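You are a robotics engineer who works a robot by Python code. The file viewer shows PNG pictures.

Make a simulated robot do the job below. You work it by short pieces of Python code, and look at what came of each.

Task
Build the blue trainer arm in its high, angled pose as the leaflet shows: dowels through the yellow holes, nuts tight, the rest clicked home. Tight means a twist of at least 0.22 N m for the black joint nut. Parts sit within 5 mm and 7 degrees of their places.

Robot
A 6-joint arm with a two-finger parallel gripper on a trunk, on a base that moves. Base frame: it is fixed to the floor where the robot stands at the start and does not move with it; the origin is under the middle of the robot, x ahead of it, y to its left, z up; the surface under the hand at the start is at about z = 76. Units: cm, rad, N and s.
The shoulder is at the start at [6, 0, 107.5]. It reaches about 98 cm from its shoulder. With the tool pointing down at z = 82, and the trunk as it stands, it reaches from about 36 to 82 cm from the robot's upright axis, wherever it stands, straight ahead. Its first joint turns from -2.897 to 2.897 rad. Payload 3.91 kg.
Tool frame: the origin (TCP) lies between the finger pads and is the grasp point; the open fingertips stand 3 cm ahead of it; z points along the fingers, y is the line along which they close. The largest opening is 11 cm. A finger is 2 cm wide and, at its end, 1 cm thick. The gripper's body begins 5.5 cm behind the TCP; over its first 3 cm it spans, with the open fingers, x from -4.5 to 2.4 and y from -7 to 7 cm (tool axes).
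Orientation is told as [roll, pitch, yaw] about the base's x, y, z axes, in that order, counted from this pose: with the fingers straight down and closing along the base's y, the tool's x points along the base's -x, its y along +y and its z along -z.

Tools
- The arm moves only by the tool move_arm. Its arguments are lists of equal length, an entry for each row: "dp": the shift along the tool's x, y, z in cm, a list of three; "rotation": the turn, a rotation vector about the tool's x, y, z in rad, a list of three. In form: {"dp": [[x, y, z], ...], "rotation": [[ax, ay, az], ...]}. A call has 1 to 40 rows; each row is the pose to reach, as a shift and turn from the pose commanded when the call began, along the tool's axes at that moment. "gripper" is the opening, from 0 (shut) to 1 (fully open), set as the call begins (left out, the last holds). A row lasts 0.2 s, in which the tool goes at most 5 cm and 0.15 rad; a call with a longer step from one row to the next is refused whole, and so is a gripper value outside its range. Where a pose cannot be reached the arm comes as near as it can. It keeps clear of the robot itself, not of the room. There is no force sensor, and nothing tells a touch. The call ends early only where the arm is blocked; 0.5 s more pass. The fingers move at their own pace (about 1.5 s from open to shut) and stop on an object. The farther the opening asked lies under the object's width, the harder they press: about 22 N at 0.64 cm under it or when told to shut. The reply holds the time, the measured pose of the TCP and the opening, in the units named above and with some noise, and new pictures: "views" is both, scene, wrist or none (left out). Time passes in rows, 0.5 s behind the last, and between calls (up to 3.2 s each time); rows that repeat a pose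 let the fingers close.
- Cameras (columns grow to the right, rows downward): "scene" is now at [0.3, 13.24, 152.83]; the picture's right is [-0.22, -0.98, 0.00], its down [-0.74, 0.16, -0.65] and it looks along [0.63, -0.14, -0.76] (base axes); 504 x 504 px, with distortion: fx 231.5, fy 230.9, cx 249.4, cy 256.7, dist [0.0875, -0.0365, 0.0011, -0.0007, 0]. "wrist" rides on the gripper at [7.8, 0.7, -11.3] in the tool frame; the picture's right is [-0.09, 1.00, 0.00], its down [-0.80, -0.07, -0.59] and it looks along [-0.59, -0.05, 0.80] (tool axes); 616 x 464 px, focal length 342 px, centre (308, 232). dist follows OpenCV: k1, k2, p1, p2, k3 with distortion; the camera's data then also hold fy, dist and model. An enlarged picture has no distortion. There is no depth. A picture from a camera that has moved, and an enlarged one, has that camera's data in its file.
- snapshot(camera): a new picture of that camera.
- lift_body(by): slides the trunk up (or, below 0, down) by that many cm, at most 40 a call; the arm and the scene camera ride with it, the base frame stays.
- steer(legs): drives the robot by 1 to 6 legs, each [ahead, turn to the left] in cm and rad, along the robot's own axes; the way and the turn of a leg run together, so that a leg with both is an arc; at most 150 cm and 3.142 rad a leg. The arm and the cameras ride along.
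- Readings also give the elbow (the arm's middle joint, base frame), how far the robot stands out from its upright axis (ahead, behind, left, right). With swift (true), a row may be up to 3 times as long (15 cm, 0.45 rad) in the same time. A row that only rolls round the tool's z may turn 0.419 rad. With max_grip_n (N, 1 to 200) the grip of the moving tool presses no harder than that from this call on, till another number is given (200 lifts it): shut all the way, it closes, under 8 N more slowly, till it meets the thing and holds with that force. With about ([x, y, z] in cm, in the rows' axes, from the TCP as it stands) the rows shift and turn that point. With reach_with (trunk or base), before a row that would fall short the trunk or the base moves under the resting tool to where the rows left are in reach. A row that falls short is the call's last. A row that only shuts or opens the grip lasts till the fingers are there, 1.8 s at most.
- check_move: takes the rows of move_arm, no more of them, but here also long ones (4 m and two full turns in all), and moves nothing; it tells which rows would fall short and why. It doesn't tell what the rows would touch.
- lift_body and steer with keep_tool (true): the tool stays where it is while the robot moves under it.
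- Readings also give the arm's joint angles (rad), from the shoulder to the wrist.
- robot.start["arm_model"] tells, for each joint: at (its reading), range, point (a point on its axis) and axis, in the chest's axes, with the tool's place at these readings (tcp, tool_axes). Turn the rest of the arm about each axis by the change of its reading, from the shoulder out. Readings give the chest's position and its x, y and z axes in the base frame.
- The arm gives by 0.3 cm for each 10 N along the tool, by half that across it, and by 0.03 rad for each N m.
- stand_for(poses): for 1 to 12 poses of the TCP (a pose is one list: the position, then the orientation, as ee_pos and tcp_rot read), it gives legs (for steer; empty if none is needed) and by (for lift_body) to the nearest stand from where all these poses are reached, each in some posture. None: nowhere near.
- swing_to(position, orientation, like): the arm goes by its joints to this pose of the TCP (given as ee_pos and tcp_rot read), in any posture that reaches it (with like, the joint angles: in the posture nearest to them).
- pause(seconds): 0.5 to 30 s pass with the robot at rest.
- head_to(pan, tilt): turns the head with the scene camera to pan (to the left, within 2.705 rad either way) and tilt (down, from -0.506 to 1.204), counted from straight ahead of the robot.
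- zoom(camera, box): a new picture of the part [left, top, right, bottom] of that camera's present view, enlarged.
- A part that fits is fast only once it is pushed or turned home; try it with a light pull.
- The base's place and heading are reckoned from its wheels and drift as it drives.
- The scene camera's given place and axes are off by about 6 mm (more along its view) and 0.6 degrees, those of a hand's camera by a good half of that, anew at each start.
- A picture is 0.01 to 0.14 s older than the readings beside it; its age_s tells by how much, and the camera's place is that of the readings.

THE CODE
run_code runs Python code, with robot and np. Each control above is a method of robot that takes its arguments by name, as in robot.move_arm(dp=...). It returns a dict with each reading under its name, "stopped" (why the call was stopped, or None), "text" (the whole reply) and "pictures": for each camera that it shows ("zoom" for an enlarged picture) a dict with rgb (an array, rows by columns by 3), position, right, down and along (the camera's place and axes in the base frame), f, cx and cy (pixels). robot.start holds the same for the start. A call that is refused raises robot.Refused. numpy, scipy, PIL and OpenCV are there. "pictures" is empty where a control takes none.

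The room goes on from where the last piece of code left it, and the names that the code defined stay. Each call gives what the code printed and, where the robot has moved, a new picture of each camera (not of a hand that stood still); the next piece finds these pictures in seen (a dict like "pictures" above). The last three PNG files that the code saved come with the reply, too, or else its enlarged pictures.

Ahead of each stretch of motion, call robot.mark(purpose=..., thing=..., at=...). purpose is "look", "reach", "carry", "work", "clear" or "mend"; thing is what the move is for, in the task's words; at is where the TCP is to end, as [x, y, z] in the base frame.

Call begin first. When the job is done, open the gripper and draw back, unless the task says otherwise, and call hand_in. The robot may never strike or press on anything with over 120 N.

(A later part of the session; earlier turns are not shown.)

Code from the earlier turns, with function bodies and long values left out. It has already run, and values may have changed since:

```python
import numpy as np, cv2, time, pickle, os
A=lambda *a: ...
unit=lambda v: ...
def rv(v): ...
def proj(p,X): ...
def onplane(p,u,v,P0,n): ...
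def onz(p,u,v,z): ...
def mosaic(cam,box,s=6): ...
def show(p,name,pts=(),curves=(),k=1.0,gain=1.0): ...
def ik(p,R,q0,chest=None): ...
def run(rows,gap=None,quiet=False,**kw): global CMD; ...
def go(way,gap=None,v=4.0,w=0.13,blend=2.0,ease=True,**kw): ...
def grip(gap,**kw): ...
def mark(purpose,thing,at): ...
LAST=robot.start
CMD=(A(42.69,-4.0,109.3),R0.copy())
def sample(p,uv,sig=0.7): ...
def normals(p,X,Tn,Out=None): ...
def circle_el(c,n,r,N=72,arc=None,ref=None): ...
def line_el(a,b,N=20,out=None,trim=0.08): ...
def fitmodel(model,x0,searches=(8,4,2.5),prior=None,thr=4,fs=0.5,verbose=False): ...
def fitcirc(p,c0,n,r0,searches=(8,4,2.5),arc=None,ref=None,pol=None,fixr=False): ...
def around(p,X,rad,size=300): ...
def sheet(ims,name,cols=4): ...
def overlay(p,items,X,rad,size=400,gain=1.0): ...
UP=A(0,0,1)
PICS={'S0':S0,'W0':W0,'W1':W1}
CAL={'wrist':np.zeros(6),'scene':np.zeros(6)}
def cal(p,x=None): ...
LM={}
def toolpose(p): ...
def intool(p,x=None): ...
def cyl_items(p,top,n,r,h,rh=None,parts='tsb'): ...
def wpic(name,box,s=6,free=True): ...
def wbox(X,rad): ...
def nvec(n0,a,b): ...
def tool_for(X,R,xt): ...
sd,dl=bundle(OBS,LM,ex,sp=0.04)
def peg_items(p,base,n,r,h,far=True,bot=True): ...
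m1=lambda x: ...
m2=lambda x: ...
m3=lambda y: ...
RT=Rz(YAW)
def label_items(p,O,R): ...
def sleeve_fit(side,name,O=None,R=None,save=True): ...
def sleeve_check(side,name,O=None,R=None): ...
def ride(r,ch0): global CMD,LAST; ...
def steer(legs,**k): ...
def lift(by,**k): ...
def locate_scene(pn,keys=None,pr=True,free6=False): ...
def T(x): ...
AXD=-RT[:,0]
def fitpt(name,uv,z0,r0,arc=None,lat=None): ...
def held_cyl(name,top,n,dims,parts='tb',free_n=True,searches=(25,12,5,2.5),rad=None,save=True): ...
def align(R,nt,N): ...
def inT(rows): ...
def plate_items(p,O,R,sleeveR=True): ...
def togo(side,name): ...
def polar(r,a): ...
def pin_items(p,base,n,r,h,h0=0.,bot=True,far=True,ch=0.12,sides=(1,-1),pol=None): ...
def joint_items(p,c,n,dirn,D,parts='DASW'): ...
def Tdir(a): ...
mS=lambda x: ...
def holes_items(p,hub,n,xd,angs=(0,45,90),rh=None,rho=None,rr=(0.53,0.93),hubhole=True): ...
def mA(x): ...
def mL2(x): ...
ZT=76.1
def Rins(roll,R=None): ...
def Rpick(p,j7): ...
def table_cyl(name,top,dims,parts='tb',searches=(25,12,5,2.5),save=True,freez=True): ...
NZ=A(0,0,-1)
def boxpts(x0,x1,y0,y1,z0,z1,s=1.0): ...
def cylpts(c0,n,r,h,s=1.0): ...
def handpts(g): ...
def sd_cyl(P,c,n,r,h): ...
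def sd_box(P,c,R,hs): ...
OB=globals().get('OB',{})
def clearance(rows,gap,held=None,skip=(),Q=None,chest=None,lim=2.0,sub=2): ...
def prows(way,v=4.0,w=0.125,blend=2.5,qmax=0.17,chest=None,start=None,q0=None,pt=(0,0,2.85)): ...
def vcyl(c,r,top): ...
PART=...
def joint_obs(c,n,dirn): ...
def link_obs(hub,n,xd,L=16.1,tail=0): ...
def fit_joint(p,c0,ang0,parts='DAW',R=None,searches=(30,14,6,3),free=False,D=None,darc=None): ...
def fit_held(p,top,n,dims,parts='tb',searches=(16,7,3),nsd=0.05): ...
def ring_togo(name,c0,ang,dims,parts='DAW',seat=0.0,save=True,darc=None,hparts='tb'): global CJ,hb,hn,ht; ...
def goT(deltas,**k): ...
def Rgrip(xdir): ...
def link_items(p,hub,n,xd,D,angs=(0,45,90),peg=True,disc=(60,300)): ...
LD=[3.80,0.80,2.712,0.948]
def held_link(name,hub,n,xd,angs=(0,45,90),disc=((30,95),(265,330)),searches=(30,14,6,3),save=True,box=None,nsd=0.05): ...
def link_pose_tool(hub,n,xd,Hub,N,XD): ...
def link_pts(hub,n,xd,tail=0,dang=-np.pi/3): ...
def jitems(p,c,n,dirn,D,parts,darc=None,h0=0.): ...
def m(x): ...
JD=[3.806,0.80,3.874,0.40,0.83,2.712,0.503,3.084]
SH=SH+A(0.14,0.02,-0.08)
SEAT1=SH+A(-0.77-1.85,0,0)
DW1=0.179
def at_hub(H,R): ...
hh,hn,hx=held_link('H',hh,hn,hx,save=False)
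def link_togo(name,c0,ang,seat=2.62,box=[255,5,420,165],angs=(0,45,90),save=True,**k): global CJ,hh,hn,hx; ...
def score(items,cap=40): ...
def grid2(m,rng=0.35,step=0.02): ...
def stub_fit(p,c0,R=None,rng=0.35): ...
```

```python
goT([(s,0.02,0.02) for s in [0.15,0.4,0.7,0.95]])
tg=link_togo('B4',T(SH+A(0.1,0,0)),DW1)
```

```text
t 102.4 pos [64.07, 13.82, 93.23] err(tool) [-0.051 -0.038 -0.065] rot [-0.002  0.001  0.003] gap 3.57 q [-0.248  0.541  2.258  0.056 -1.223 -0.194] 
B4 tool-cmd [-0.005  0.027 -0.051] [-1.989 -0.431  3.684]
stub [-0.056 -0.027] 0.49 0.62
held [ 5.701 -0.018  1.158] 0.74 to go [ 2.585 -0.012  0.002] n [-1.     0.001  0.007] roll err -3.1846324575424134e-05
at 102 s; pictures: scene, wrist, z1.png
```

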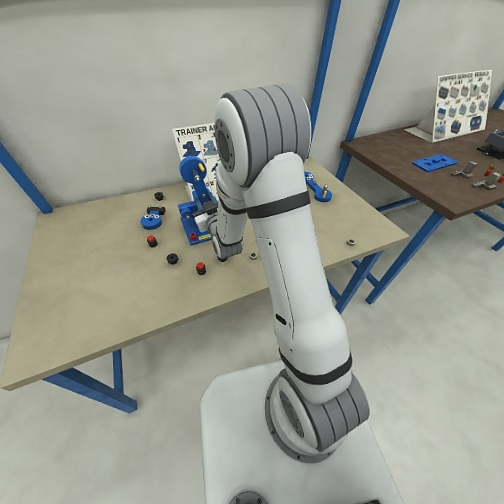

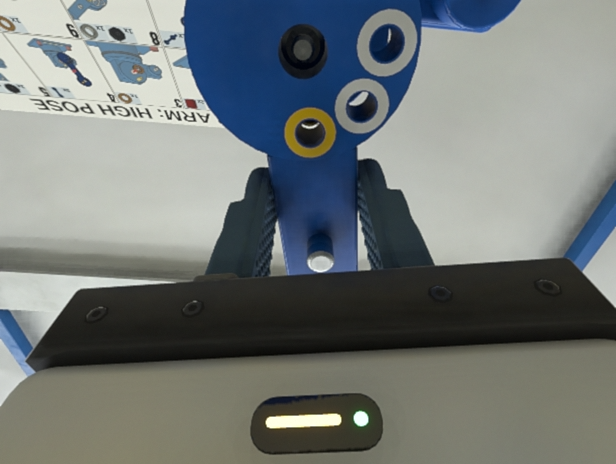

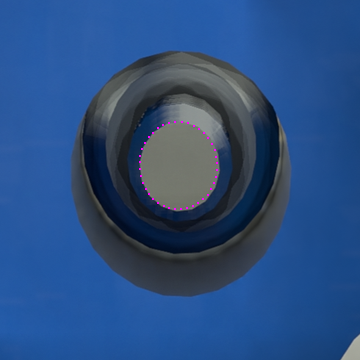

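```python
def axial_err():
    """how far the tool stands short of its command along the stand's depth (camera reading and ee reading)"""
    p=dict(robot.zoom(camera='wrist',box=[260,100,363,177])['pictures']['zoom'],cam='wrist'); tp,tR=toolpose(p)
    a=(CMD[0]-tp)@RT[:,0]; b=(CMD[0]-A(LAST['ee_pos']))@RT[:,0]; print(' short by %.2f / %.2f'%(a,b)); return (a+b)/2
goT([(s,0,0) for s in [0.15,0.4,0.65,0.85]])
if axial_err()<0.3:
    mark('work','upper arm link',CMD[0]+RT@A(1.75,0,0))
    goT([(s,0,0) for s in [0.3,0.7,1.15,1.55,1.85,2.1]]); axial_err()
p=wpic('B5',[215,0,420,175],free=False); show(p,'z1.png',k=0.5)
```

```text
t 103.4 pos [64.78, 14.01, 93.25] err(tool) [-0.079  0.004 -0.181] rot [-0.002  0.002  0.003] gap 3.57 q [-0.248  0.552  2.234  0.056 -1.21  -0.194] 
 short by 0.04 / 0.18
t 104.9 pos [66.41, 14.3, 93.12] err(tool) [ 0.058 -0.008 -0.625] rot [-0.005  0.015  0.003] gap 3.57 q [-0.246  0.565  2.185  0.058 -1.159 -0.197] 
 short by 0.49 / 0.63
B5 tool-cmd [-0.036 -0.024 -0.487] [-2.995 15.281  4.171]
at 105 s; pictures: scene, wrist, z1.png
```

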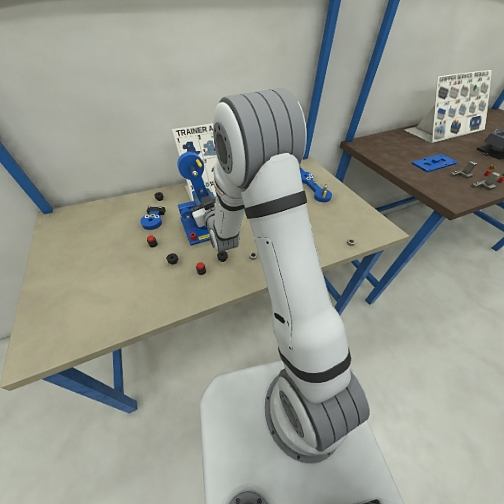

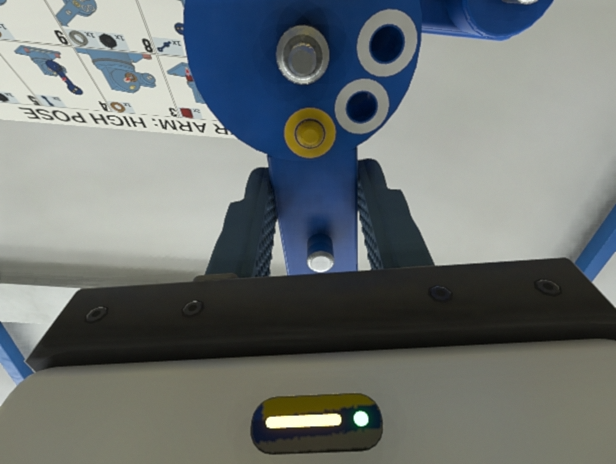

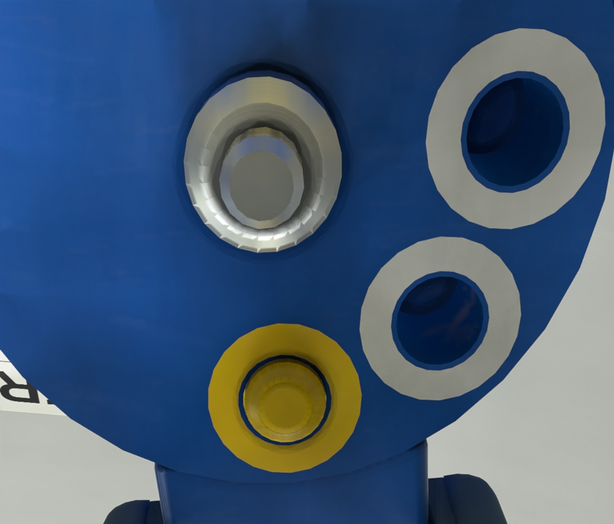

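```python
def protrusion(name,angs=(0,45,90),guess=2.8,save=True):
    p=cal(PICS[name]); q=intool(p); yd=np.cross(hn,hx)
    def fr(y): R=rv(y[3]*hx+y[4]*yd+y[5]*hn); return y[:3],R@hn,R@hx
    y,info=fitmodel(lambda y: link_items(q,*fr(y),LD,angs=angs,disc=((30,95),(265,330)))[1:],[*hh,0,0,0],searches=(14,6,3),prior=lambda y:y[3:]/0.01); h,n,xd=fr(y); print('link',h,n,info['inl'])
    def m(x):
        c=h-x[0]*n+x[1]*xd+x[2]*np.cross(n,xd)
        return [(q,circle_el(c+4.704*n,n,0.297,N=30)),(q,circle_el(c+4.6*n,n,0.40,N=30,arc=(-100,100),ref=xd)),(q,circle_el(c+3.70*n,n,0.80,N=60,arc=(-110,110),ref=xd)),(q,circle_el(c+2.712*xd+3.084*n,n,x[3],N=30))]
    x,info=fitmodel(m,[guess,0,0,0.32],searches=(10,5,3),prior=lambda x:np.r_[x[1:3]/0.02,(x[3]-0.32)/0.03]); print('front face to disc',x,info['rms'],info['inl'],info['sd'])
    if save: overlay(q,m(x),h+1.3*xd,2.2,500,gain=1.3).save('z1.png')
protrusion('B5')
q=cal(PICS['B2']); qq=intool(q)
m=lambda x:[(qq,circle_el(hh-x[0]*hn,hn,x[1],N=40,arc=(-80,80),ref=hx)),(qq,circle_el(hh,hn,x[1],N=40))]
x,info=fitmodel(m,[1.9,0.82],searches=(8,4,2)); print('thickness, bore',x,info['inl'])
show(mosaic('scene',[175,150,259,234]),'z2.png')
```

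```text
link [ 5.699 -0.02   1.146] [-0.001 -0.    -1.   ] 0.83
front face to disc [ 2.59  -0.107  0.016  0.331] 0.68 0.57 [0.026 0.007 0.002 0.003]
thickness, bore [2.052 0.814] 0.68
at 105 s; pictures: z1.png, z2.png
```

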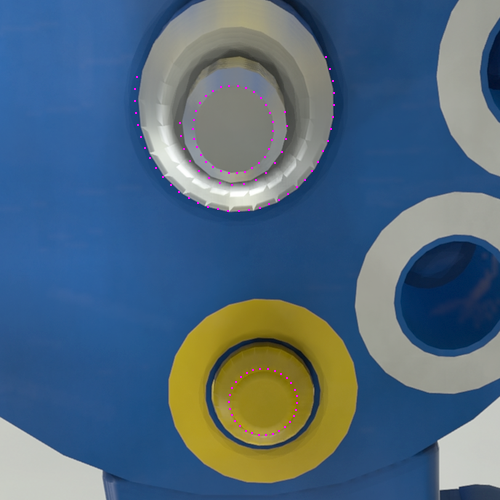

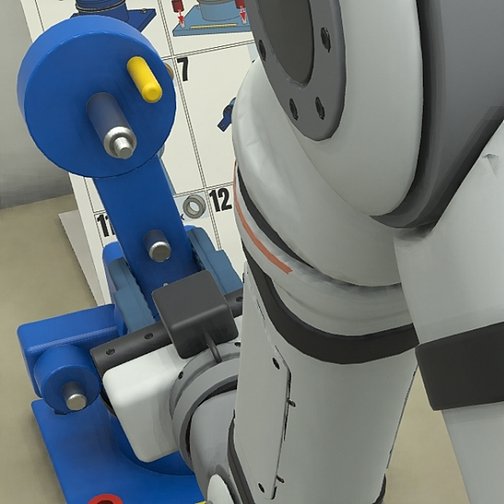

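```python
S10=mosaic('scene',[175,150,259,234]); S10['fix']=PICS['S7']['fix']; PICS['S10']=S10; c=cal(S10)
tp,tR=toolpose(PICS['B5'])
for nm,uv in [('housing mid',(195,315)),('top back',(203,345)),('top front',(185,280)),('bracket foot',(222,372))]:
    print(nm,[ (tR.T@(onplane(c,*uv,tp+tR@A(0,y,0),tR[:,1])-tp)).round(1) for y in (0,0.5)])
H=handpts(3.6); show(c,'z1.png',curves=[tp+H['cam'][::3]@tR.T,tp+H['body'][::3]@tR.T],k=1.4)
EL=T(SEAT1+A(-0.2,0,0))+16.1*Tdir(DW1)
def m(x): return jitems(c,T(SH)+x[0]*AXD+x[1]*Tdir(x[2]),AXD,Tdir(x[2]-np.pi/3),JD,'DAW')
print(proj(c,EL))
```

```text
housing mid [array([-3.5, -0. , -8.1]), array([ -8.9,   0.5, -15.5])]
top back [array([ 0.3, -0. , -5.5]), array([ -5.5,   0.5, -13.2])]
top front [array([ -7.2,   0. , -10.4]), array([-12.1,   0.5, -17.5])]
bracket foot [array([ -2.3,  -0. , -11.5]), array([ -7.8,   0.5, -18.4])]
[100.745 112.55 ]
at 105 s; pictures: z1.png
```

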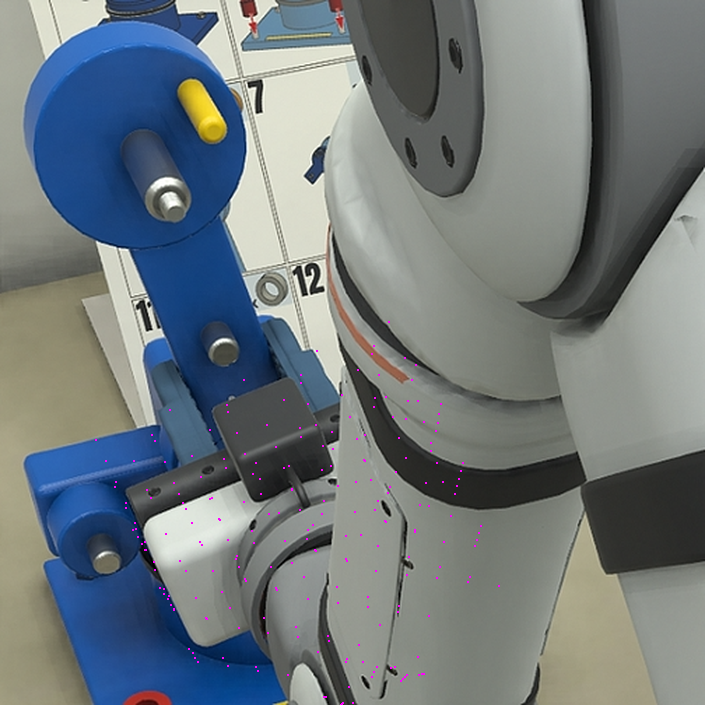

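```python
src=open('lib6.py').read().replace("boxpts(5.7,10.3,-2,2.8,-14.5,-9.5)","boxpts(6.2,11.2,-1.5,2.3,-15.3,-10.2)").replace("boxpts(-4.5,2.4,-w,w,-8.5,-5.5),boxpts(-4.5,3.5,-5.7,5.7,-12,-8.5)","boxpts(-2.5,2.5,-w,w,-8.5,-5.5),boxpts(-3.3,3.3,-5.7,5.7,-12,-8.5),boxpts(-4.5,0,-2,2,-8.5,-5.5),boxpts(-5.8,0,-2,2,-11.5,-8.5)")
open('lib6.py','w').write(src); exec(src)
LT=2.0; SEAT1=SH+A(-0.77-LT,0,0); X1=Tdir(DW1)
OB['L1']=link_obs(T(SEAT1),AXD,X1); OB['axle2']=joint_obs(T(SEAT1)+16.1*X1,AXD,Tdir(DW1-np.pi/3))
SD=[1.35,1.17,0.87]; top=A(52.1,0.42,77.27)
Rg=Rpick(top,-1.5); G=A(top[0],top[1],ZT+0.2+2.95); pre=G+5.5*UP
mark('clear','upper arm link',CMD[0]+7*AXD)
goT([(-0.45,0,0)]); grip(6.0)
qg,e=ik(pre,Rg,A(0,0.5,1.8,0,0.8,-1.5))
rows,Q=prows([(CMD[0]+6.5*AXD,CMD[1],None,2.5),(pre+A(0.5,1.5,3),Rg,qg),(pre,Rg,qg)]); clearance(rows[2:],5.0,Q=Q[2:],lim=2.5)
```

```text
t 105.3 pos [66.38, 14.3, 93.11] err(tool) [ 0.065  0.    -0.205] rot [-0.003  0.009  0.002] gap 3.57 q [-0.246  0.567  2.189  0.058 -1.173 -0.197] 
t 106.0 pos [66.47, 14.35, 93.29] err(tool) [-0.119 -0.001 -0.108] rot [-0.002  0.001 -0.002] gap 5.96 q [-0.246  0.569  2.183  0.058 -1.178 -0.201] 
rows 22 q end [-0.007  0.397  2.003  0.     0.741 -1.502] q4max 2.41 j6 -1.25..0.76 
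clear: [(2.2, 'finger', 'L1', 0)]
at 106 s; pictures: scene, wrist
```

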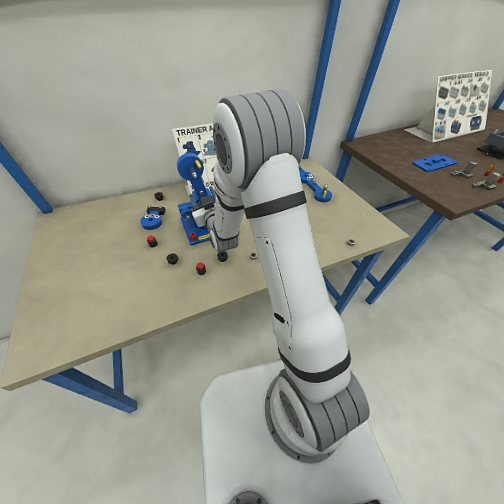

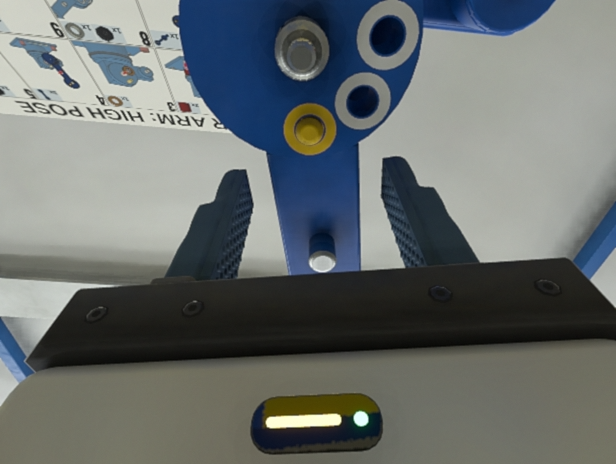

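```python
def descend(name,top,dims,tipgap=0.2,parts='tb',dz=None):
    """measure a round part from above, go down round it"""
    y,yt=table_cyl(name,top,dims,parts=parts)
    zt=3.0+tipgap-dims[1] if dz is None else dz
    G=CMD[0]+CMD[1]@(yt-A(0,0,zt)); print('G',G); return G,zt
mark('reach','steel spacer',G)
run(rows,gap=4.8)
S11=mosaic('scene',[165,140,249,250]); S11['fix']=PICS['S7']['fix']; PICS['S11']=S11; show(S11,'z2.png')
G,zt=descend('W40',top,SD)
```

```text
t 110.8 pos [52.1, 0.39, 84.78] err(tool) [ 0.03  -0.002 -0.03 ] rot [-0.002 -0.004 -0.001] gap 4.79 q [-0.005  0.396  2.004  0.005  0.744 -1.508] 
W40 tool-cmd [ 0.023 -0.084 -0.117] [-1.055 -3.607  0.002]
W40 [52.294  0.687 76.848] 0.61 0.65 in tool [-0.273 -0.101  8.02 ]
G [52.218  0.686 78.76 ]
at 111 s; pictures: scene, wrist, z2.png, z1.png
```

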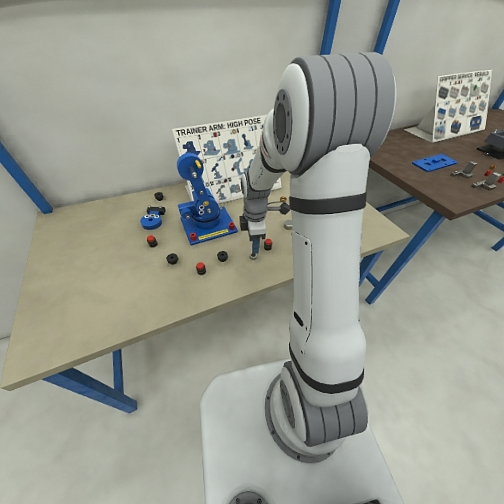

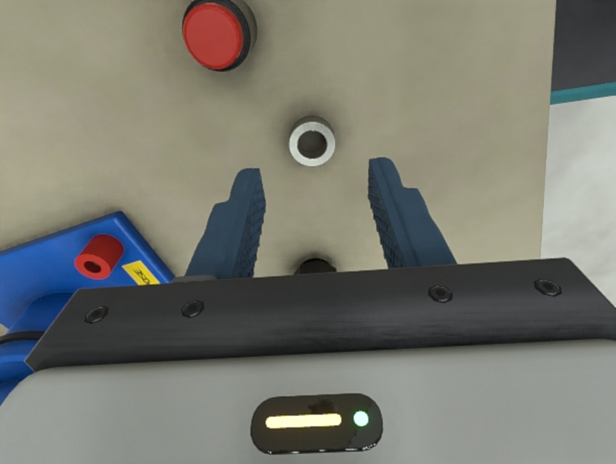

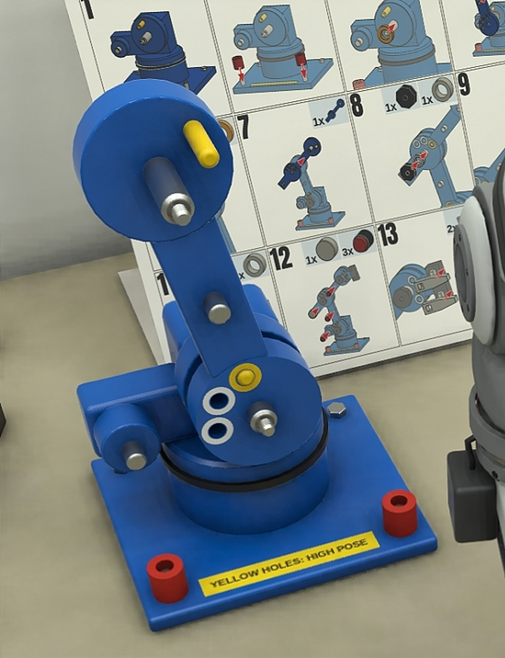

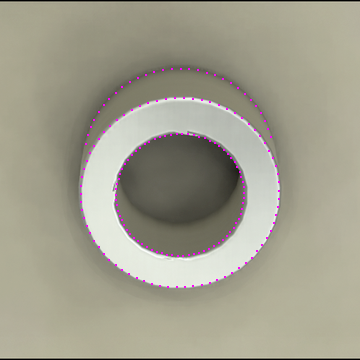

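```python
p=cal(PICS['W40']); x,info=fitmodel(lambda x:cyl_items(p,A(x[0],x[1],77.22),UP,x[2],x[3],x[4],parts='tb'),[52.25,0.55,1.325,1.17,0.856],searches=(8,4,2.5)); print(x,info['rms'],info['inl'])
SD=list(x[2:]); tp,tR=toolpose(p); G=A(x[0],x[1],0)+(CMD[0]-tp)*A(1,1,0); G[2]=79.22
go([(G+2*UP,CMD[1]),(G,CMD[1],1.2)],v=3)
grip(0)
ht,hn=held_cyl('H',A(0,0,2.0),NZ,SD)
```

```text
[52.276  0.532  1.324  1.123  0.888] 0.55 0.9
t 112.0 pos [51.86, 0.44, 79.41] err(tool) [ 0.14   0.325 -0.19 ] rot [-0.002 -0.004  0.001] gap 4.79 q [-0.009  0.492  2.04   0.005  0.613 -1.503] 
t 113.0 pos [51.98, 0.58, 79.36] err(tool) [-0.007  0.214 -0.14 ] rot [-0.002 -0.003  0.001] gap 2.51 q [-0.009  0.49   2.039  0.005  0.614 -1.503] 
H tool-cmd [-0.004  0.266 -0.251] [-1.833 -4.168 -0.867]
H top [0.087 0.012 2.12 ] n [-0.051  0.    -0.999] 0.69 0.72
at 113 s; pictures: scene, wrist, z1.png
```

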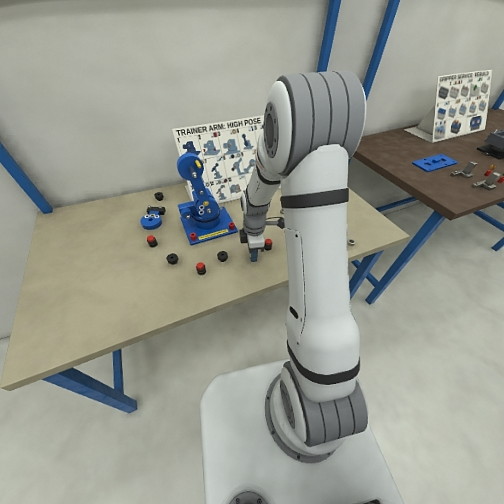

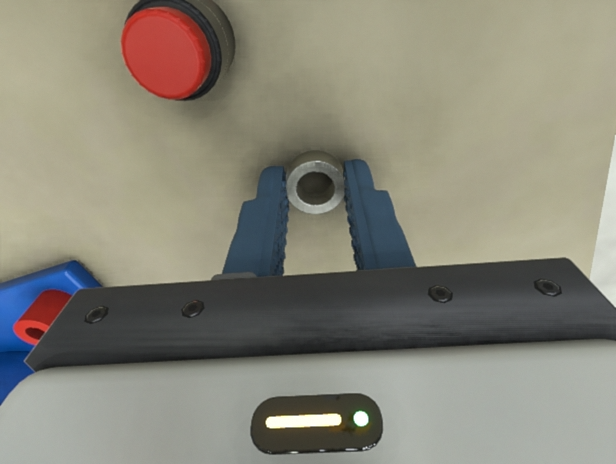

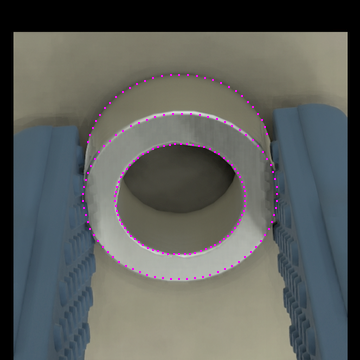

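```python
q=intool(PICS['H']); x,info=fitmodel(lambda x:cyl_items(q,x[:3],NZ,SD[0],x[3],x[4],parts='tb'),[*ht,1.17,0.87],searches=(8,4,2.5)); print(x,info['inl']); ht=x[:3]; SD=[SD[0],x[3],x[4]]; hn=NZ; hb=ht-SD[1]*NZ
OB.pop('spA')
Ri=Rins(-0.22); PLACE=tool_for(T(SEAT1),Ri,hb); pre=PLACE+3.6*AXD
qi,e=ik(pre,Ri,A(-0.2,0.6,2.4,0,-1.4,-2.9)); print(qi,e)
rows,Q=prows([(CMD[0]+A(0.5,0.5,5),CMD[1]),(pre+RT@A(-2.2,-1,0.3),Ri@rv([0,0,0.05]),qi),(pre,Ri,qi,1.2)]); res=clearance(rows[1:],2.6,cylpts(ht,-NZ,1.35,1.2,0.5),Q=Q[1:])
def face_fit(p,c0,ang0,angs=(0,45,90),R=None,disc=None,rng=0.5,extra=None,tilt=False):
    """a link's front face on its axle: c0 guess of the hub's centre"""
    R=RT if R is None else R; n=-R[:,0]; xd=lambda a:R@A(0,np.sin(a),np.cos(a))
    def m(x):
        it=link_items(p,c0+R@x[:3],n,xd(x[3]),LD,angs=angs,disc=disc)[1:]
        return it+(extra(c0+R@x[:3]) if extra else [])
    a,b=grid2(lambda a,b:m(A(0,a,b,ang0)),rng,0.03)
    x,info=fitmodel(m,[0,a,b,ang0],searches=(12,6,3),prior=lambda x:np.r_[x[0]/0.5,(x[3]-ang0)/0.02]*0.3)
    print('face',x,info['rms'],info['inl'],info['sd'][:3]); return c0+R@x[:3],x,m(x)
def spacer_togo(name,c0,ang,dims,angs=(0,45,90),disc=None,save=True,hparts='tb'):
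    global ht,hn,hb,CJ
    p=wpic(name,wbox([c0,CMD[0]+CMD[1]@ht],3.6),free=False) if name not in PICS else cal(PICS[name])
    CJ,x,its=face_fit(p,c0,ang,angs,disc=disc)
    ht,hn,i2=fit_held(p,ht,NZ,dims,nsd=0.002,parts=hparts); tp,tR=toolpose(p); hb=ht-dims[1]*hn
    tg=RT.T@(CJ-(tp+tR@hb)); print('to go (T)',tg,'tool axis',RT.T@tR[:,2])
    if save: overlay(p,its+i2,CJ+1*AXD,3.6,480).save('z1.png')
    return tg
if min([v[0] for v in res.values()]+[9])>1.2:
    mark('carry','steel spacer',PLACE); run(rows)
    tg=spacer_togo('C1',T(SEAT1),DW1,SD,disc=((35,130),(230,325)))
```

```text
[0.044 0.011 2.214 1.204 0.866] 0.69
[-0.227  0.665  2.346  0.031 -1.44  -2.926] 1.7107586662836966e-10
rows 24 q end [-0.227  0.665  2.346  0.031 -1.44  -2.926] q4max 2.46 j6 -1.46..0.66 
clear: [(1.7, 'held', 'axle1', 22)]
t 118.1 pos [60.68, 12.15, 87.5] err(tool) [-0.013  0.088 -0.116] rot [-0.004 -0.004  0.001] gap 2.51 q [-0.229  0.661  2.351  0.035 -1.436 -2.923] 
C1 tool-cmd [ 0.059 -0.137 -0.06 ] [-1.983 -7.077  5.211]
face [ 0.015  0.041 -0.017  0.195] 0.55 0.98 [0.012 0.002 0.004]
held [0.087 0.008 2.1  ] [-0.005  0.    -1.   ] 0.67 0.84
to go (T) [ 3.788 -0.07  -0.128] tool axis [ 1.    -0.    -0.007]
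at 118 s; pictures: scene, wrist, z1.png
```

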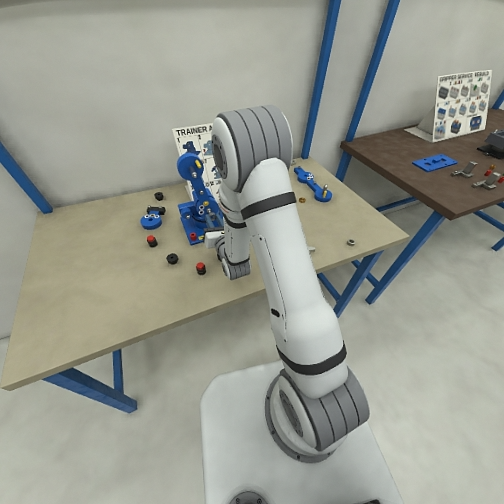

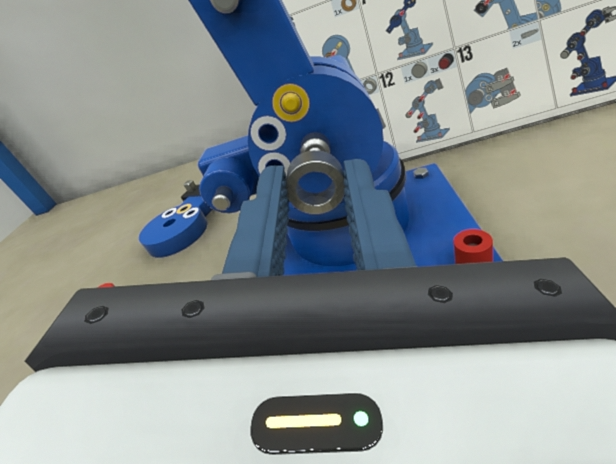

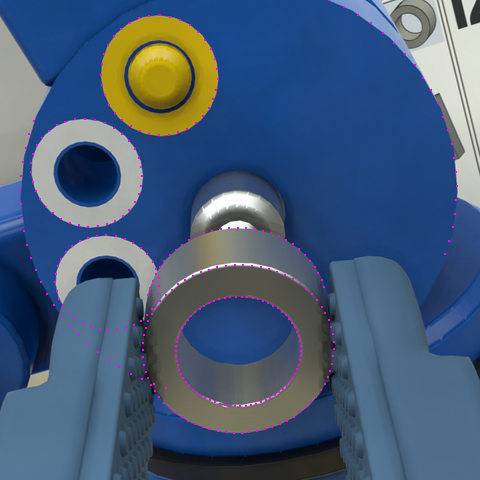

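```python
s=tg[0]-1.5; dl_,dz_=tg[1]*0.3,tg[2]*0.8
goT([(s*k,dl_,dz_) for k in [0.15,0.45,0.75,0.92,1.0]])
tg=spacer_togo('C2',CJ,0.195,SD,angs=(0,45),disc=((35,90),(240,325)))
```

```text
t 119.6 pos [62.87, 12.7, 87.32] err(tool) [-0.117 -0.023 -0.148] rot [-0.006 -0.004  0.001] gap 2.51 q [-0.229  0.677  2.285  0.035 -1.386 -2.923] 
C2 tool-cmd [ 0.235 -0.298 -0.182] [-2.955 -5.608  5.441]
face [-0.141  0.005  0.118  0.196] 0.64 0.95 [0.016 0.004 0.005]
held [0.09  0.007 2.095] [-0.006  0.    -1.   ] 0.67 0.8
to go (T) [ 1.486 -0.158 -0.124] tool axis [ 1.    -0.002 -0.006]
at 120 s; pictures: scene, wrist, z1.png
```

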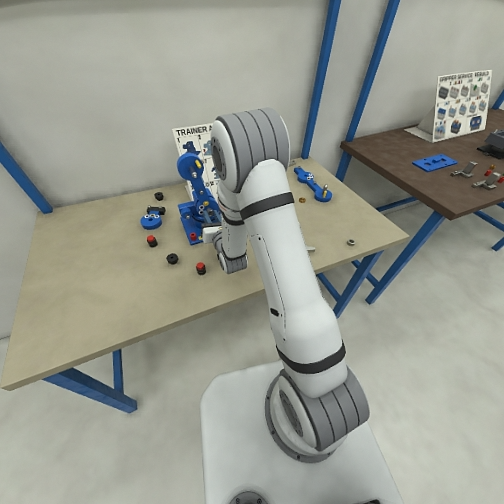

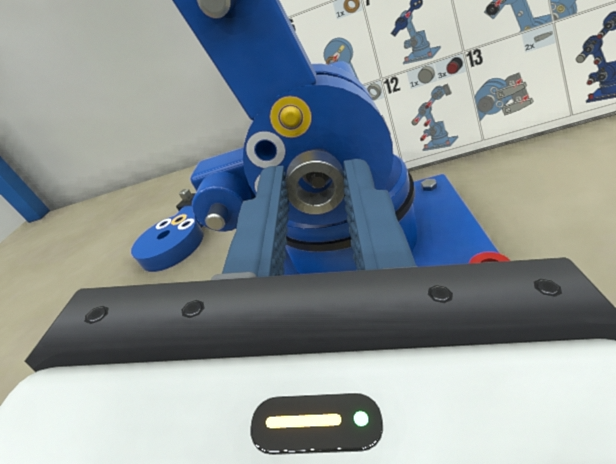

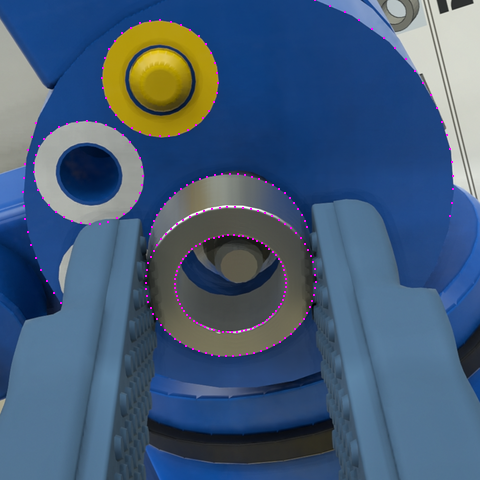

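```python
goT([(s,-0.09,-0.08) for s in [0.0,0.2,0.5,0.8]])
tg=spacer_togo('C3',CJ,0.195,SD,angs=(0,45),disc=((35,80),(250,325)))
if tg[0]<0.85:
    goT([(s*(tg[0]+0.25),0,0) for s in [0.3,0.7,1.0]]); axial_err()
    tg=spacer_togo('C4',CJ,0.195,SD,angs=(0,45),disc=((35,70),(260,325)))
```

```text
t 120.7 pos [63.63, 12.78, 87.36] err(tool) [-0.004 -0.068 -0.187] rot [-0.004 -0.005  0.003] gap 2.51 q [-0.225  0.688  2.258  0.031 -1.37  -2.923] 
C3 tool-cmd [ 0.126 -0.285 -0.062] [-1.633 -6.697  5.253]
face [ 0.077  0.043 -0.069  0.196] 0.63 0.95 [0.018 0.005 0.006]
held [0.095 0.009 2.083] [-0.008  0.    -1.   ] 0.6 0.8
to go (T) [ 0.655 -0.039 -0.007] tool axis [ 1.    -0.    -0.007]
t 121.6 pos [64.33, 12.91, 87.46] err(tool) [ 0.095 -0.08  -0.38 ] rot [-0.006 -0.005  0.003] gap 2.51 q [-0.223  0.693  2.241  0.03  -1.356 -2.923] 
 short by 0.40 / 0.38
C4 tool-cmd [ 0.147 -0.169 -0.403] [-2.644 -7.676  4.526]
face [-0.003 -0.114 -0.011  0.196] 0.57 0.97 [0.014 0.004 0.004]
held [0.096 0.008 2.08 ] [-0.007  0.    -1.   ] 0.63 0.69
to go (T) [ 0.09  -0.033 -0.009] tool axis [ 1.    -0.001 -0.008]
at 122 s; pictures: scene, wrist, z1.png
```

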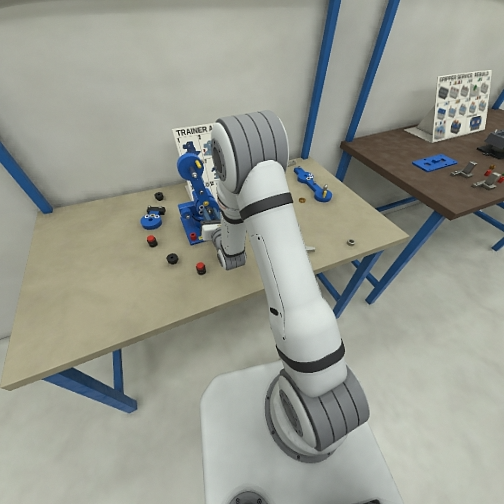

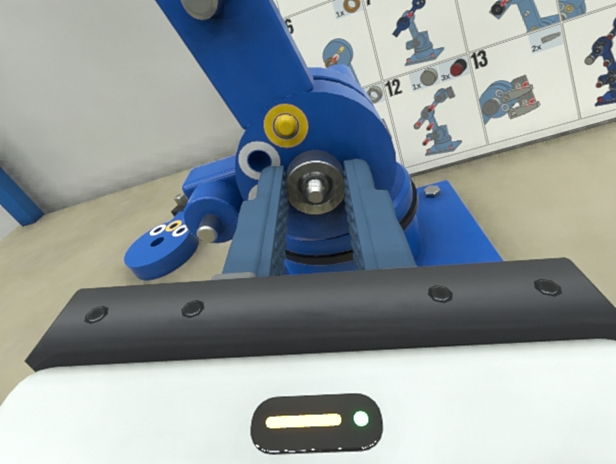

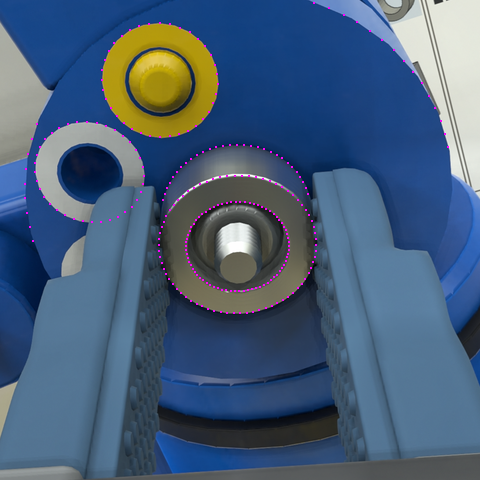

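```python
def oct_items(p,top,n,xd,af,h,rh=0.425,sides=True,only=None):
    """octagon with a flat facing xd"""
    n=unit(n); xd=unit(xd-n*(xd@n)); yd=np.cross(n,xd); Rv=af/2/np.cos(np.pi/8); it=[]
    dr=lambda a:np.cos(a)*xd+np.sin(a)*yd
    for k in range(8):
        a=k*np.pi/4
        if only is not None and k not in only: continue
        v0,v1=top+Rv*dr(a-np.pi/8),top+Rv*dr(a+np.pi/8); vis=dr(a)@unit(p['position']-(v0+v1)/2)
        if vis<0.02: it.append((p,line_el(v0,v1,10,dr(a),0.12)))
        elif vis>0.1 and sides: it.append((p,line_el(v0-h*n,v1-h*n,10,dr(a),0.12)))
    if rh: it.append((p,circle_el(top,n,rh,N=30)))
    return it
NA={}
ps=[cal(PICS[n]) for n in ['S4','S6','S7','W0']]
for k,z in [('nutA',0),('nutB',0),('nutC',0)]:
    c0=LM[k] if k in LM else A(*PART[k],78.45); pp=ps if k!='nutC' else ps[:3]
    if k=='nutC': c0,_,_=fitcirc(pp[0],c0,UP,0.425)
    a0=max(np.radians(np.arange(0,45,2.)),key=lambda a:score(sum([oct_items(p,c0,UP,polar(1,a),3.85,1.5) for p in pp],[])))
    m=lambda x: sum([oct_items(p,A(x[0],x[1],c0[2]),UP,polar(1,x[2]),x[3],x[4]) for p in pp],[])
    x,info=fitmodel(m,[c0[0],c0[1],a0,3.85,1.5],searches=(5,3,2)); print(k,x,c0[2],np.degrees(x[2]),info['rms'],info['inl']); NA[k]=x
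p=cal(PICS['W1'],CAL['wrist']+dl['W1']); x=NA['nutA']
overlay(p,oct_items(p,LM['nutA'],UP,polar(1,x[2]),x[3],x[4])+[(p,circle_el(LM['nutA']-2.35*UP,UP,1.35))],LM['nutA']-UP,2.6,400,gain=2).save('z1.png')
```

```text
Traceback (most recent call last):
  File "code86", line 21, in <module>
    x,info=fitmodel(m,[c0[0],c0[1],a0,3.85,1.5],searches=(5,3,2)); print(k,x,c0[2],np.degrees(x[2]),info['rms'],info['inl']); NA[k]=x
           ~~~~~~~~^^^^^^^^^^^^^^^^^^^^^^^^^^^^^^^^^^^^^^^^^^^^^^
ValueError: operands could not be broadcast together with shapes (30,2) (10,2)
at 122 s; pictures: none, as the robot has not moved
```

```python
def oct_sel(p,top,n,xd,af,skip=()):
    n=unit(n); xd=unit(xd-n*(xd@n)); yd=np.cross(n,xd); sel=[]
    for k in range(8):
        dr=np.cos(k*np.pi/4)*xd+np.sin(k*np.pi/4)*yd; vis=dr@unit(p['position']-top-dr*af/2)
        if k in skip: continue
        if vis<0.02: sel.append((k,0))
        elif vis>0.1: sel.append((k,1))
    return sel
def oct_items(p,top,n,xd,af,h,sel,rh=0.425):
    n=unit(n); xd=unit(xd-n*(xd@n)); yd=np.cross(n,xd); Rv=af/2/np.cos(np.pi/8); it=[]; dr=lambda a:np.cos(a)*xd+np.sin(a)*yd
    for k,lo in sel:
        a=k*np.pi/4; c=top-lo*h*n; it.append((p,line_el(c+Rv*dr(a-np.pi/8),c+Rv*dr(a+np.pi/8),10,dr(a),0.12)))
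    if rh: it.append((p,circle_el(top,n,rh,N=30)))
    return it
for k in ['nutA','nutB','nutC']:
    c0=LM[k] if k in LM else A(*PART[k],78.45); pp=ps if k!='nutC' else ps[:3]
    if k=='nutC': c0,_,_=fitcirc(pp[0],c0,UP,0.425)
    a0=max(np.radians(np.arange(0,45,2.)),key=lambda a:score(sum([oct_items(p,c0,UP,polar(1,a),3.85,1.5,oct_sel(p,c0,UP,polar(1,a),3.85)) for p in pp],[])))
    sl=[oct_sel(p,c0,UP,polar(1,a0),3.85) for p in pp]
    m=lambda x: sum([oct_items(p,A(x[0],x[1],c0[2]),UP,polar(1,x[2]),x[3],x[4],s) for p,s in zip(pp,sl)],[])
    x,info=fitmodel(m,[c0[0],c0[1],a0,3.85,1.5],searches=(5,3,2)); print(k,x,c0[2],np.degrees(x[2]),info['rms'],info['inl']); NA[k]=x
p=cal(PICS['W1'],CAL['wrist']+dl['W1']); x=NA['nutA']
overlay(p,oct_items(p,LM['nutA'],UP,polar(1,x[2]),x[3],x[4],oct_sel(p,LM['nutA'],UP,polar(1,x[2]),x[3]))+[(p,circle_el(LM['nutA']-2.35*UP,UP,1.35))],LM['nutA']-UP,2.6,400,gain=2).save('z1.png')
```

```text
nutA [53.39  11.231  0.266  3.497  1.499] 78.46541796524406 15.223661415942884 0.64 0.85
nutB [55.675 28.236  0.341  3.53   1.359] 78.46481536708399 19.556666518250992 0.53 0.91
nutC [94.056 33.86   0.234  3.486  1.911] 78.45 13.413461241036776 0.44 0.91
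at 122 s; pictures: z1.png
```

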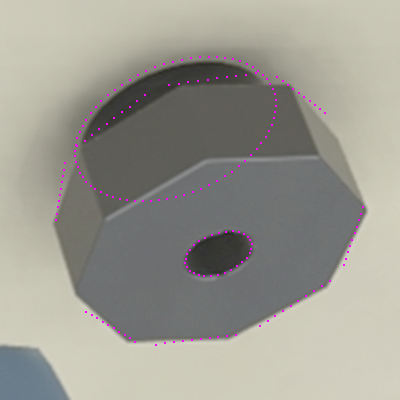

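```python
q=around(p,LM['nutA']-UP,2.6,400)
for uv in [(105,218),(207,160),(318,157),(366,210),(328,287),(230,337),(128,341),(75,295)]:
    v=onz(q,*uv,LM['nutA'][2])-LM['nutA']; print(np.hypot(v[0],v[1]).round(3),np.degrees(np.arctan2(v[1],v[0])).round(1))
for uv,uv2 in [((207,160),(182,86)),((318,157),(290,85)),((105,218),(80,145))]:
    v=onz(q,*uv,LM['nutA'][2]); zz=np.linspace(0.5,2.5,201); e=[np.linalg.norm(proj(q,v-z*UP)-A(uv2)) for z in zz]; print(zz[np.argmin(e)],min(e))
ims=[]
for k in ['nutA','nutB','nutC']:
    x=NA[k]; c=A(x[0],x[1],78.46); pp=cal(PICS['S6']); ims.append(overlay(pp,oct_items(pp,c,UP,polar(1,x[2]),x[3],x[4],[(i,0) for i in range(8)]),c-UP*.7,2.4,300,gain=2))
sheet(ims,'z1.png')
```

```text
1.909 -106.5
1.894 -150.5
1.878 164.9
1.858 120.9
1.878 74.6
1.83 29.8
1.851 -16.1
1.885 -60.8
1.3599999999999999 1.959254943841428
1.33 1.14264351845979
1.37 1.3896279550851747
at 122 s; pictures: z1.png
```

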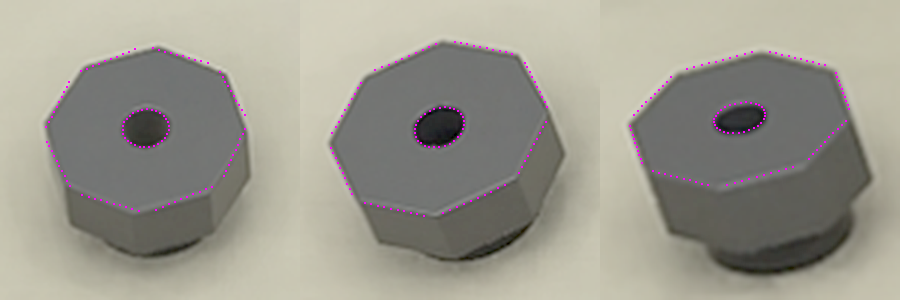

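```python
ND=[3.47,1.35,2.32]
OB['stack1']=[('c',T(SEAT1),AXD,1.35,1.2)]
top=A(53.39,11.23,78.42); Rg=Rgrip(polar(1,np.radians(277))); G=top+1.55*UP; pre=G+5*UP
mark('clear','steel spacer',CMD[0]+5*AXD)
goT([(-0.3,0,0)]); grip(4.4)
qg,e=ik(pre,Rg,A(-0.2,0.4,2,0,0.7,-1.5)); print(qg)
rows,Q=prows([(CMD[0]+5.0*AXD,CMD[1],None,2.0),(pre+A(0.8,0,2),Rg,qg),(pre,Rg,qg)]); res=clearance(rows[2:],5.5,Q=Q[2:],lim=2.5)
if min([v[0] for v in res.values()]+[9])>1.2:
    mark('reach','black joint nut',G); run(rows,gap=5.5)
def nut_table(name,top,a0,save=True):
    p=wpic(name,wbox([top,top-1.4*UP],2.2),free=False) if name not in PICS else cal(PICS[name])
    a,b=grid2(lambda a,b:[(p,circle_el(top+A(a,b,0),UP,0.425,N=30))],0.6,0.03); c0=top+A(a,b,0)
    a0=max(a0+np.radians(np.arange(-12,12.1,1.5)),key=lambda a:score(oct_items(p,c0,UP,polar(1,a),ND[0],ND[1],oct_sel(p,c0,UP,polar(1,a),ND[0]))))
    sl=oct_sel(p,c0,UP,polar(1,a0),ND[0]); m=lambda x: oct_items(p,x[:3],UP,polar(1,x[3]),ND[0],ND[1],sl)
    x,info=fitmodel(m,[*c0,a0],searches=(10,5,2.5)); print(name,x,np.degrees(x[3]),info['rms'],info['inl'])
    if save: overlay(p,m(x),x[:3]-0.5*UP,2.3,360,gain=1.8).save('z1.png')
    return x
x=nut_table('N1',top,np.radians(7))
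```

```text
t 122.0 pos [64.33, 12.92, 87.46] err(tool) [ 0.093 -0.09  -0.078] rot [-0.006 -0.005  0.003] gap 2.51 q [-0.225  0.693  2.241  0.031 -1.356 -2.925] 
t 122.8 pos [64.42, 13.03, 87.4] err(tool) [ 0.015 -0.165  0.032] rot [-0.001 -0.002  0.002] gap 4.44 q [-0.223  0.695  2.238  0.031 -1.36  -2.925] 
[-0.228  0.441  1.92  -0.     0.78  -1.463]
rows 23 q end [-0.228  0.441  1.92  -0.     0.78  -1.463] q4max 2.42 j6 -1.43..0.79 
clear: all > 2.5
t 127.8 pos [53.23, 11.18, 84.93] err(tool) [0.03  0.165 0.04 ] rot [-0.002 -0.001 -0.   ] gap 5.58 q [-0.227  0.442  1.922  0.002  0.78  -1.464] 
N1 tool-cmd [ 0.038  0.047 -0.077] [ 0.172 -2.124  1.917]
N1 [53.503 11.237 78.652  0.119] 6.823774590253871 0.35 0.81
at 128 s; pictures: scene, wrist, z1.png
```

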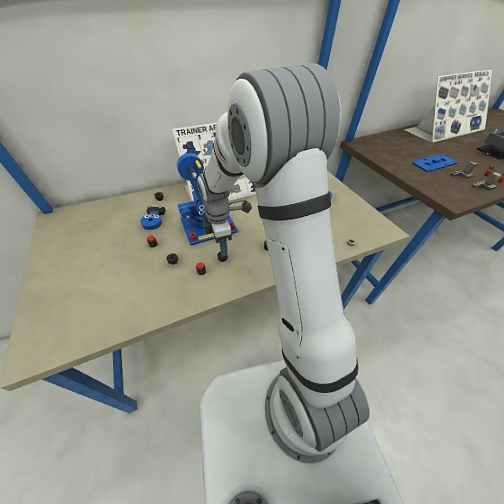

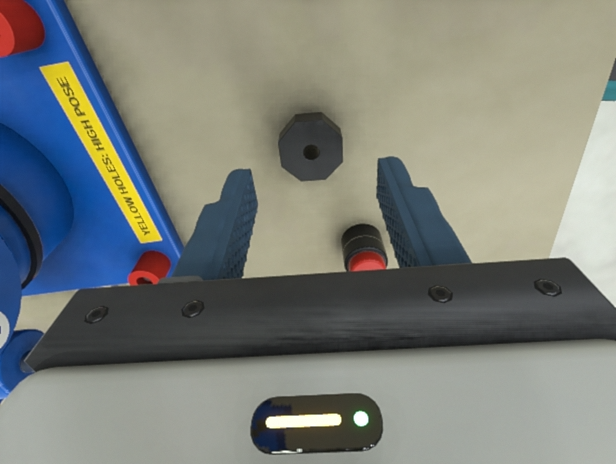

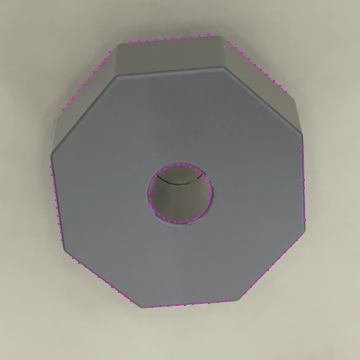

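```python
ND=[3.5,1.36,2.32]; x=nut_table('N1',top,x[3],save=False)
p=cal(PICS['N1']); tp,tR=toolpose(p); G=A(x[0],x[1],0)+(CMD[0]-tp)*A(1,1,0); G[2]=78.42+1.55
go([(G+2*UP,CMD[1]),(G,CMD[1],1.0)],v=2.5)
grip(0)
def held_nut(p,top,a0=0.,save=False,nsd=0.003,skip=(2,6),searches=(16,7,3)):
    q=intool(p); xd=polar(1,a0); sl=oct_sel(q,top,NZ,xd,ND[0],skip)
    m=lambda y: oct_items(q,y[:3],nvec(NZ,y[4],y[5]),polar(1,y[3]),ND[0],ND[1],sl,rh=0.44)
    a,b=grid2(lambda a,b:m(np.r_[top+A(a,b,0),a0,0,0]),0.4,0.025)
    y,info=fitmodel(m,[*(top+A(a,b,0)),a0,0,0],searches=searches,prior=lambda y:y[4:]/nsd); print('nut in hand',y,info['rms'],info['inl'])
    if save: overlay(q,m(y),y[:3]+A(0,0,0.7),2.4,400,gain=1.8).save('z1.png')
    return y[:3],y[3],nvec(NZ,y[4],y[5])
p=wpic('H',wbox([CMD[0]+CMD[1]@A(0,0,1.5),CMD[0]+CMD[1]@A(0,0,3.8)],2.1),free=False)
ht,ha,hn=held_nut(p,A(0,0,1.55),save=True)
```

```text
N1 [53.499 11.303 78.501  0.119] 6.824012538170573 0.37 0.8
t 129.4 pos [53.46, 11.39, 79.85] err(tool) [-0.053  0.076  0.12 ] rot [-0.002 -0.001 -0.   ] gap 5.58 q [-0.229  0.531  1.943  0.002  0.668 -1.464] 
t 130.2 pos [53.36, 11.3, 79.99] err(tool) [ 0.024  0.186 -0.02 ] rot [-0.002 -0.001 -0.   ] gap 3.44 q [-0.229  0.531  1.943  0.002  0.67  -1.464] 
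H tool-cmd [-0.081 -0.038 -0.074] [-2.848 -2.08  -0.001]
nut in hand [ 0.031  0.004  1.587 -0.004  0.     0.   ] 0.46 0.84
at 130 s; pictures: scene, wrist, z1.png
```

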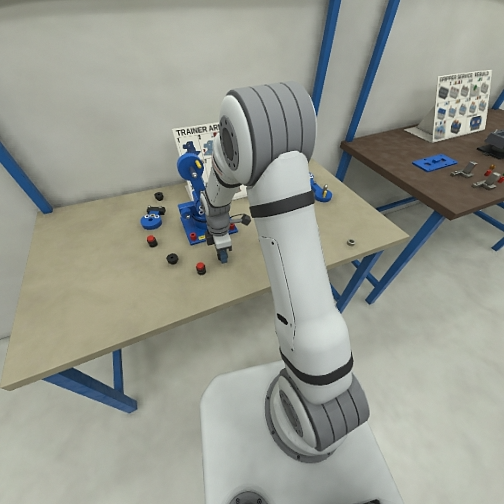

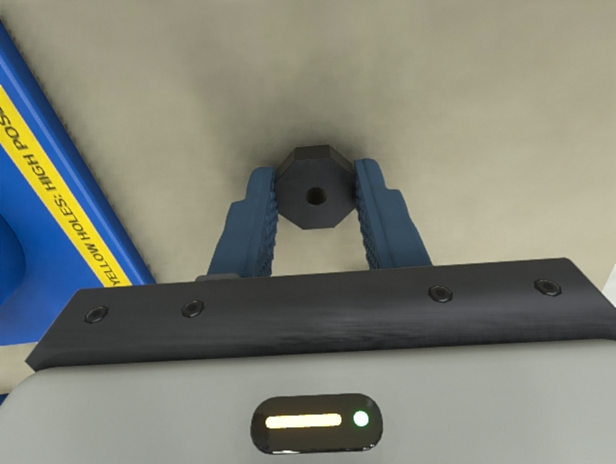

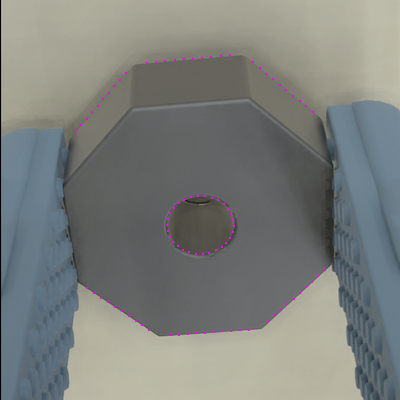

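```python
OB.pop('nutA'); hb=ht+A(0,0,ND[2])
Ri=Rins(-0.185); NSEAT=SEAT1+A(-1.2,0,0); PLACE=tool_for(T(NSEAT),Ri,hb); pre=PLACE+2.3*AXD
qi,e=ik(pre,Ri,A(-0.2,0.6,2.4,0,-1.4,-2.9)); print(qi,e)
rows,Q=prows([(CMD[0]+A(0.3,0,4),CMD[1]),(pre+RT@A(-1.8,0,0.2),Ri@rv([0,0,0.05]),qi),(pre,Ri,qi,1.0)]); res=clearance(rows[1:],3.5,cylpts(ht,-NZ,1.9,2.32,0.5),Q=Q[1:])
def nut_togo(name,c0,ang,angs=(0,45),disc=None,save=True,Rt=None):
    global ht,ha,hb,CJ
    p=wpic(name,wbox([c0,CMD[0]+CMD[1]@ht],3.6),free=False) if name not in PICS else cal(PICS[name])
    CJ,x,its=face_fit(p,c0,ang,angs,disc=disc)
    ht,ha,_=held_nut(p,ht,ha); tp,tR=toolpose(p); hb=ht+A(0,0,ND[2])
    tg=RT.T@(CJ+1.2*AXD-(tp+tR@hb)); print('to go (T)',tg,'tool axis',RT.T@tR[:,2])
    if save: overlay(p,its+oct_items(p,tp+tR@ht,tR@NZ,tR@polar(1,ha),ND[0],ND[1],[(i,0) for i in range(8)]),CJ+1.5*AXD,3.6,480,gain=1.4).save('z1.png')
    return tg
if min([v[0] for v in res.values()]+[9])>1.2:
    mark('carry','black joint nut',PLACE); run(rows)
    tg=nut_togo('D1',T(SEAT1),0.196,disc=((35,80),(240,325)))
```

```text
[-0.227  0.661  2.359  0.032 -1.45  -2.96 ] 5.632397707234753e-15
rows 23 q end [-0.227  0.661  2.359  0.032 -1.45  -2.96 ] q4max 2.44 j6 -1.46..0.70 
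clear: [(1.9, 'held', 'axle1', 21)]
t 135.1 pos [60.27, 12.02, 87.6] err(tool) [ 0.078  0.107 -0.154] rot [-0.006 -0.002  0.001] gap 3.45 q [-0.229  0.656  2.36   0.037 -1.443 -2.96 ] 
D1 tool-cmd [ 0.091 -0.148 -0.03 ] [-4.367 -5.109  2.918]
face [-0.071  0.046 -0.12   0.196] 0.63 0.99 [0.019 0.004 0.005]
nut in hand [ 0.051  0.004  1.544 -0.005  0.001 -0.001] 0.44 0.8
to go (T) [ 2.302 -0.065 -0.233] tool axis [ 1.    -0.003 -0.006]
at 135 s; pictures: scene, wrist, z1.png
```

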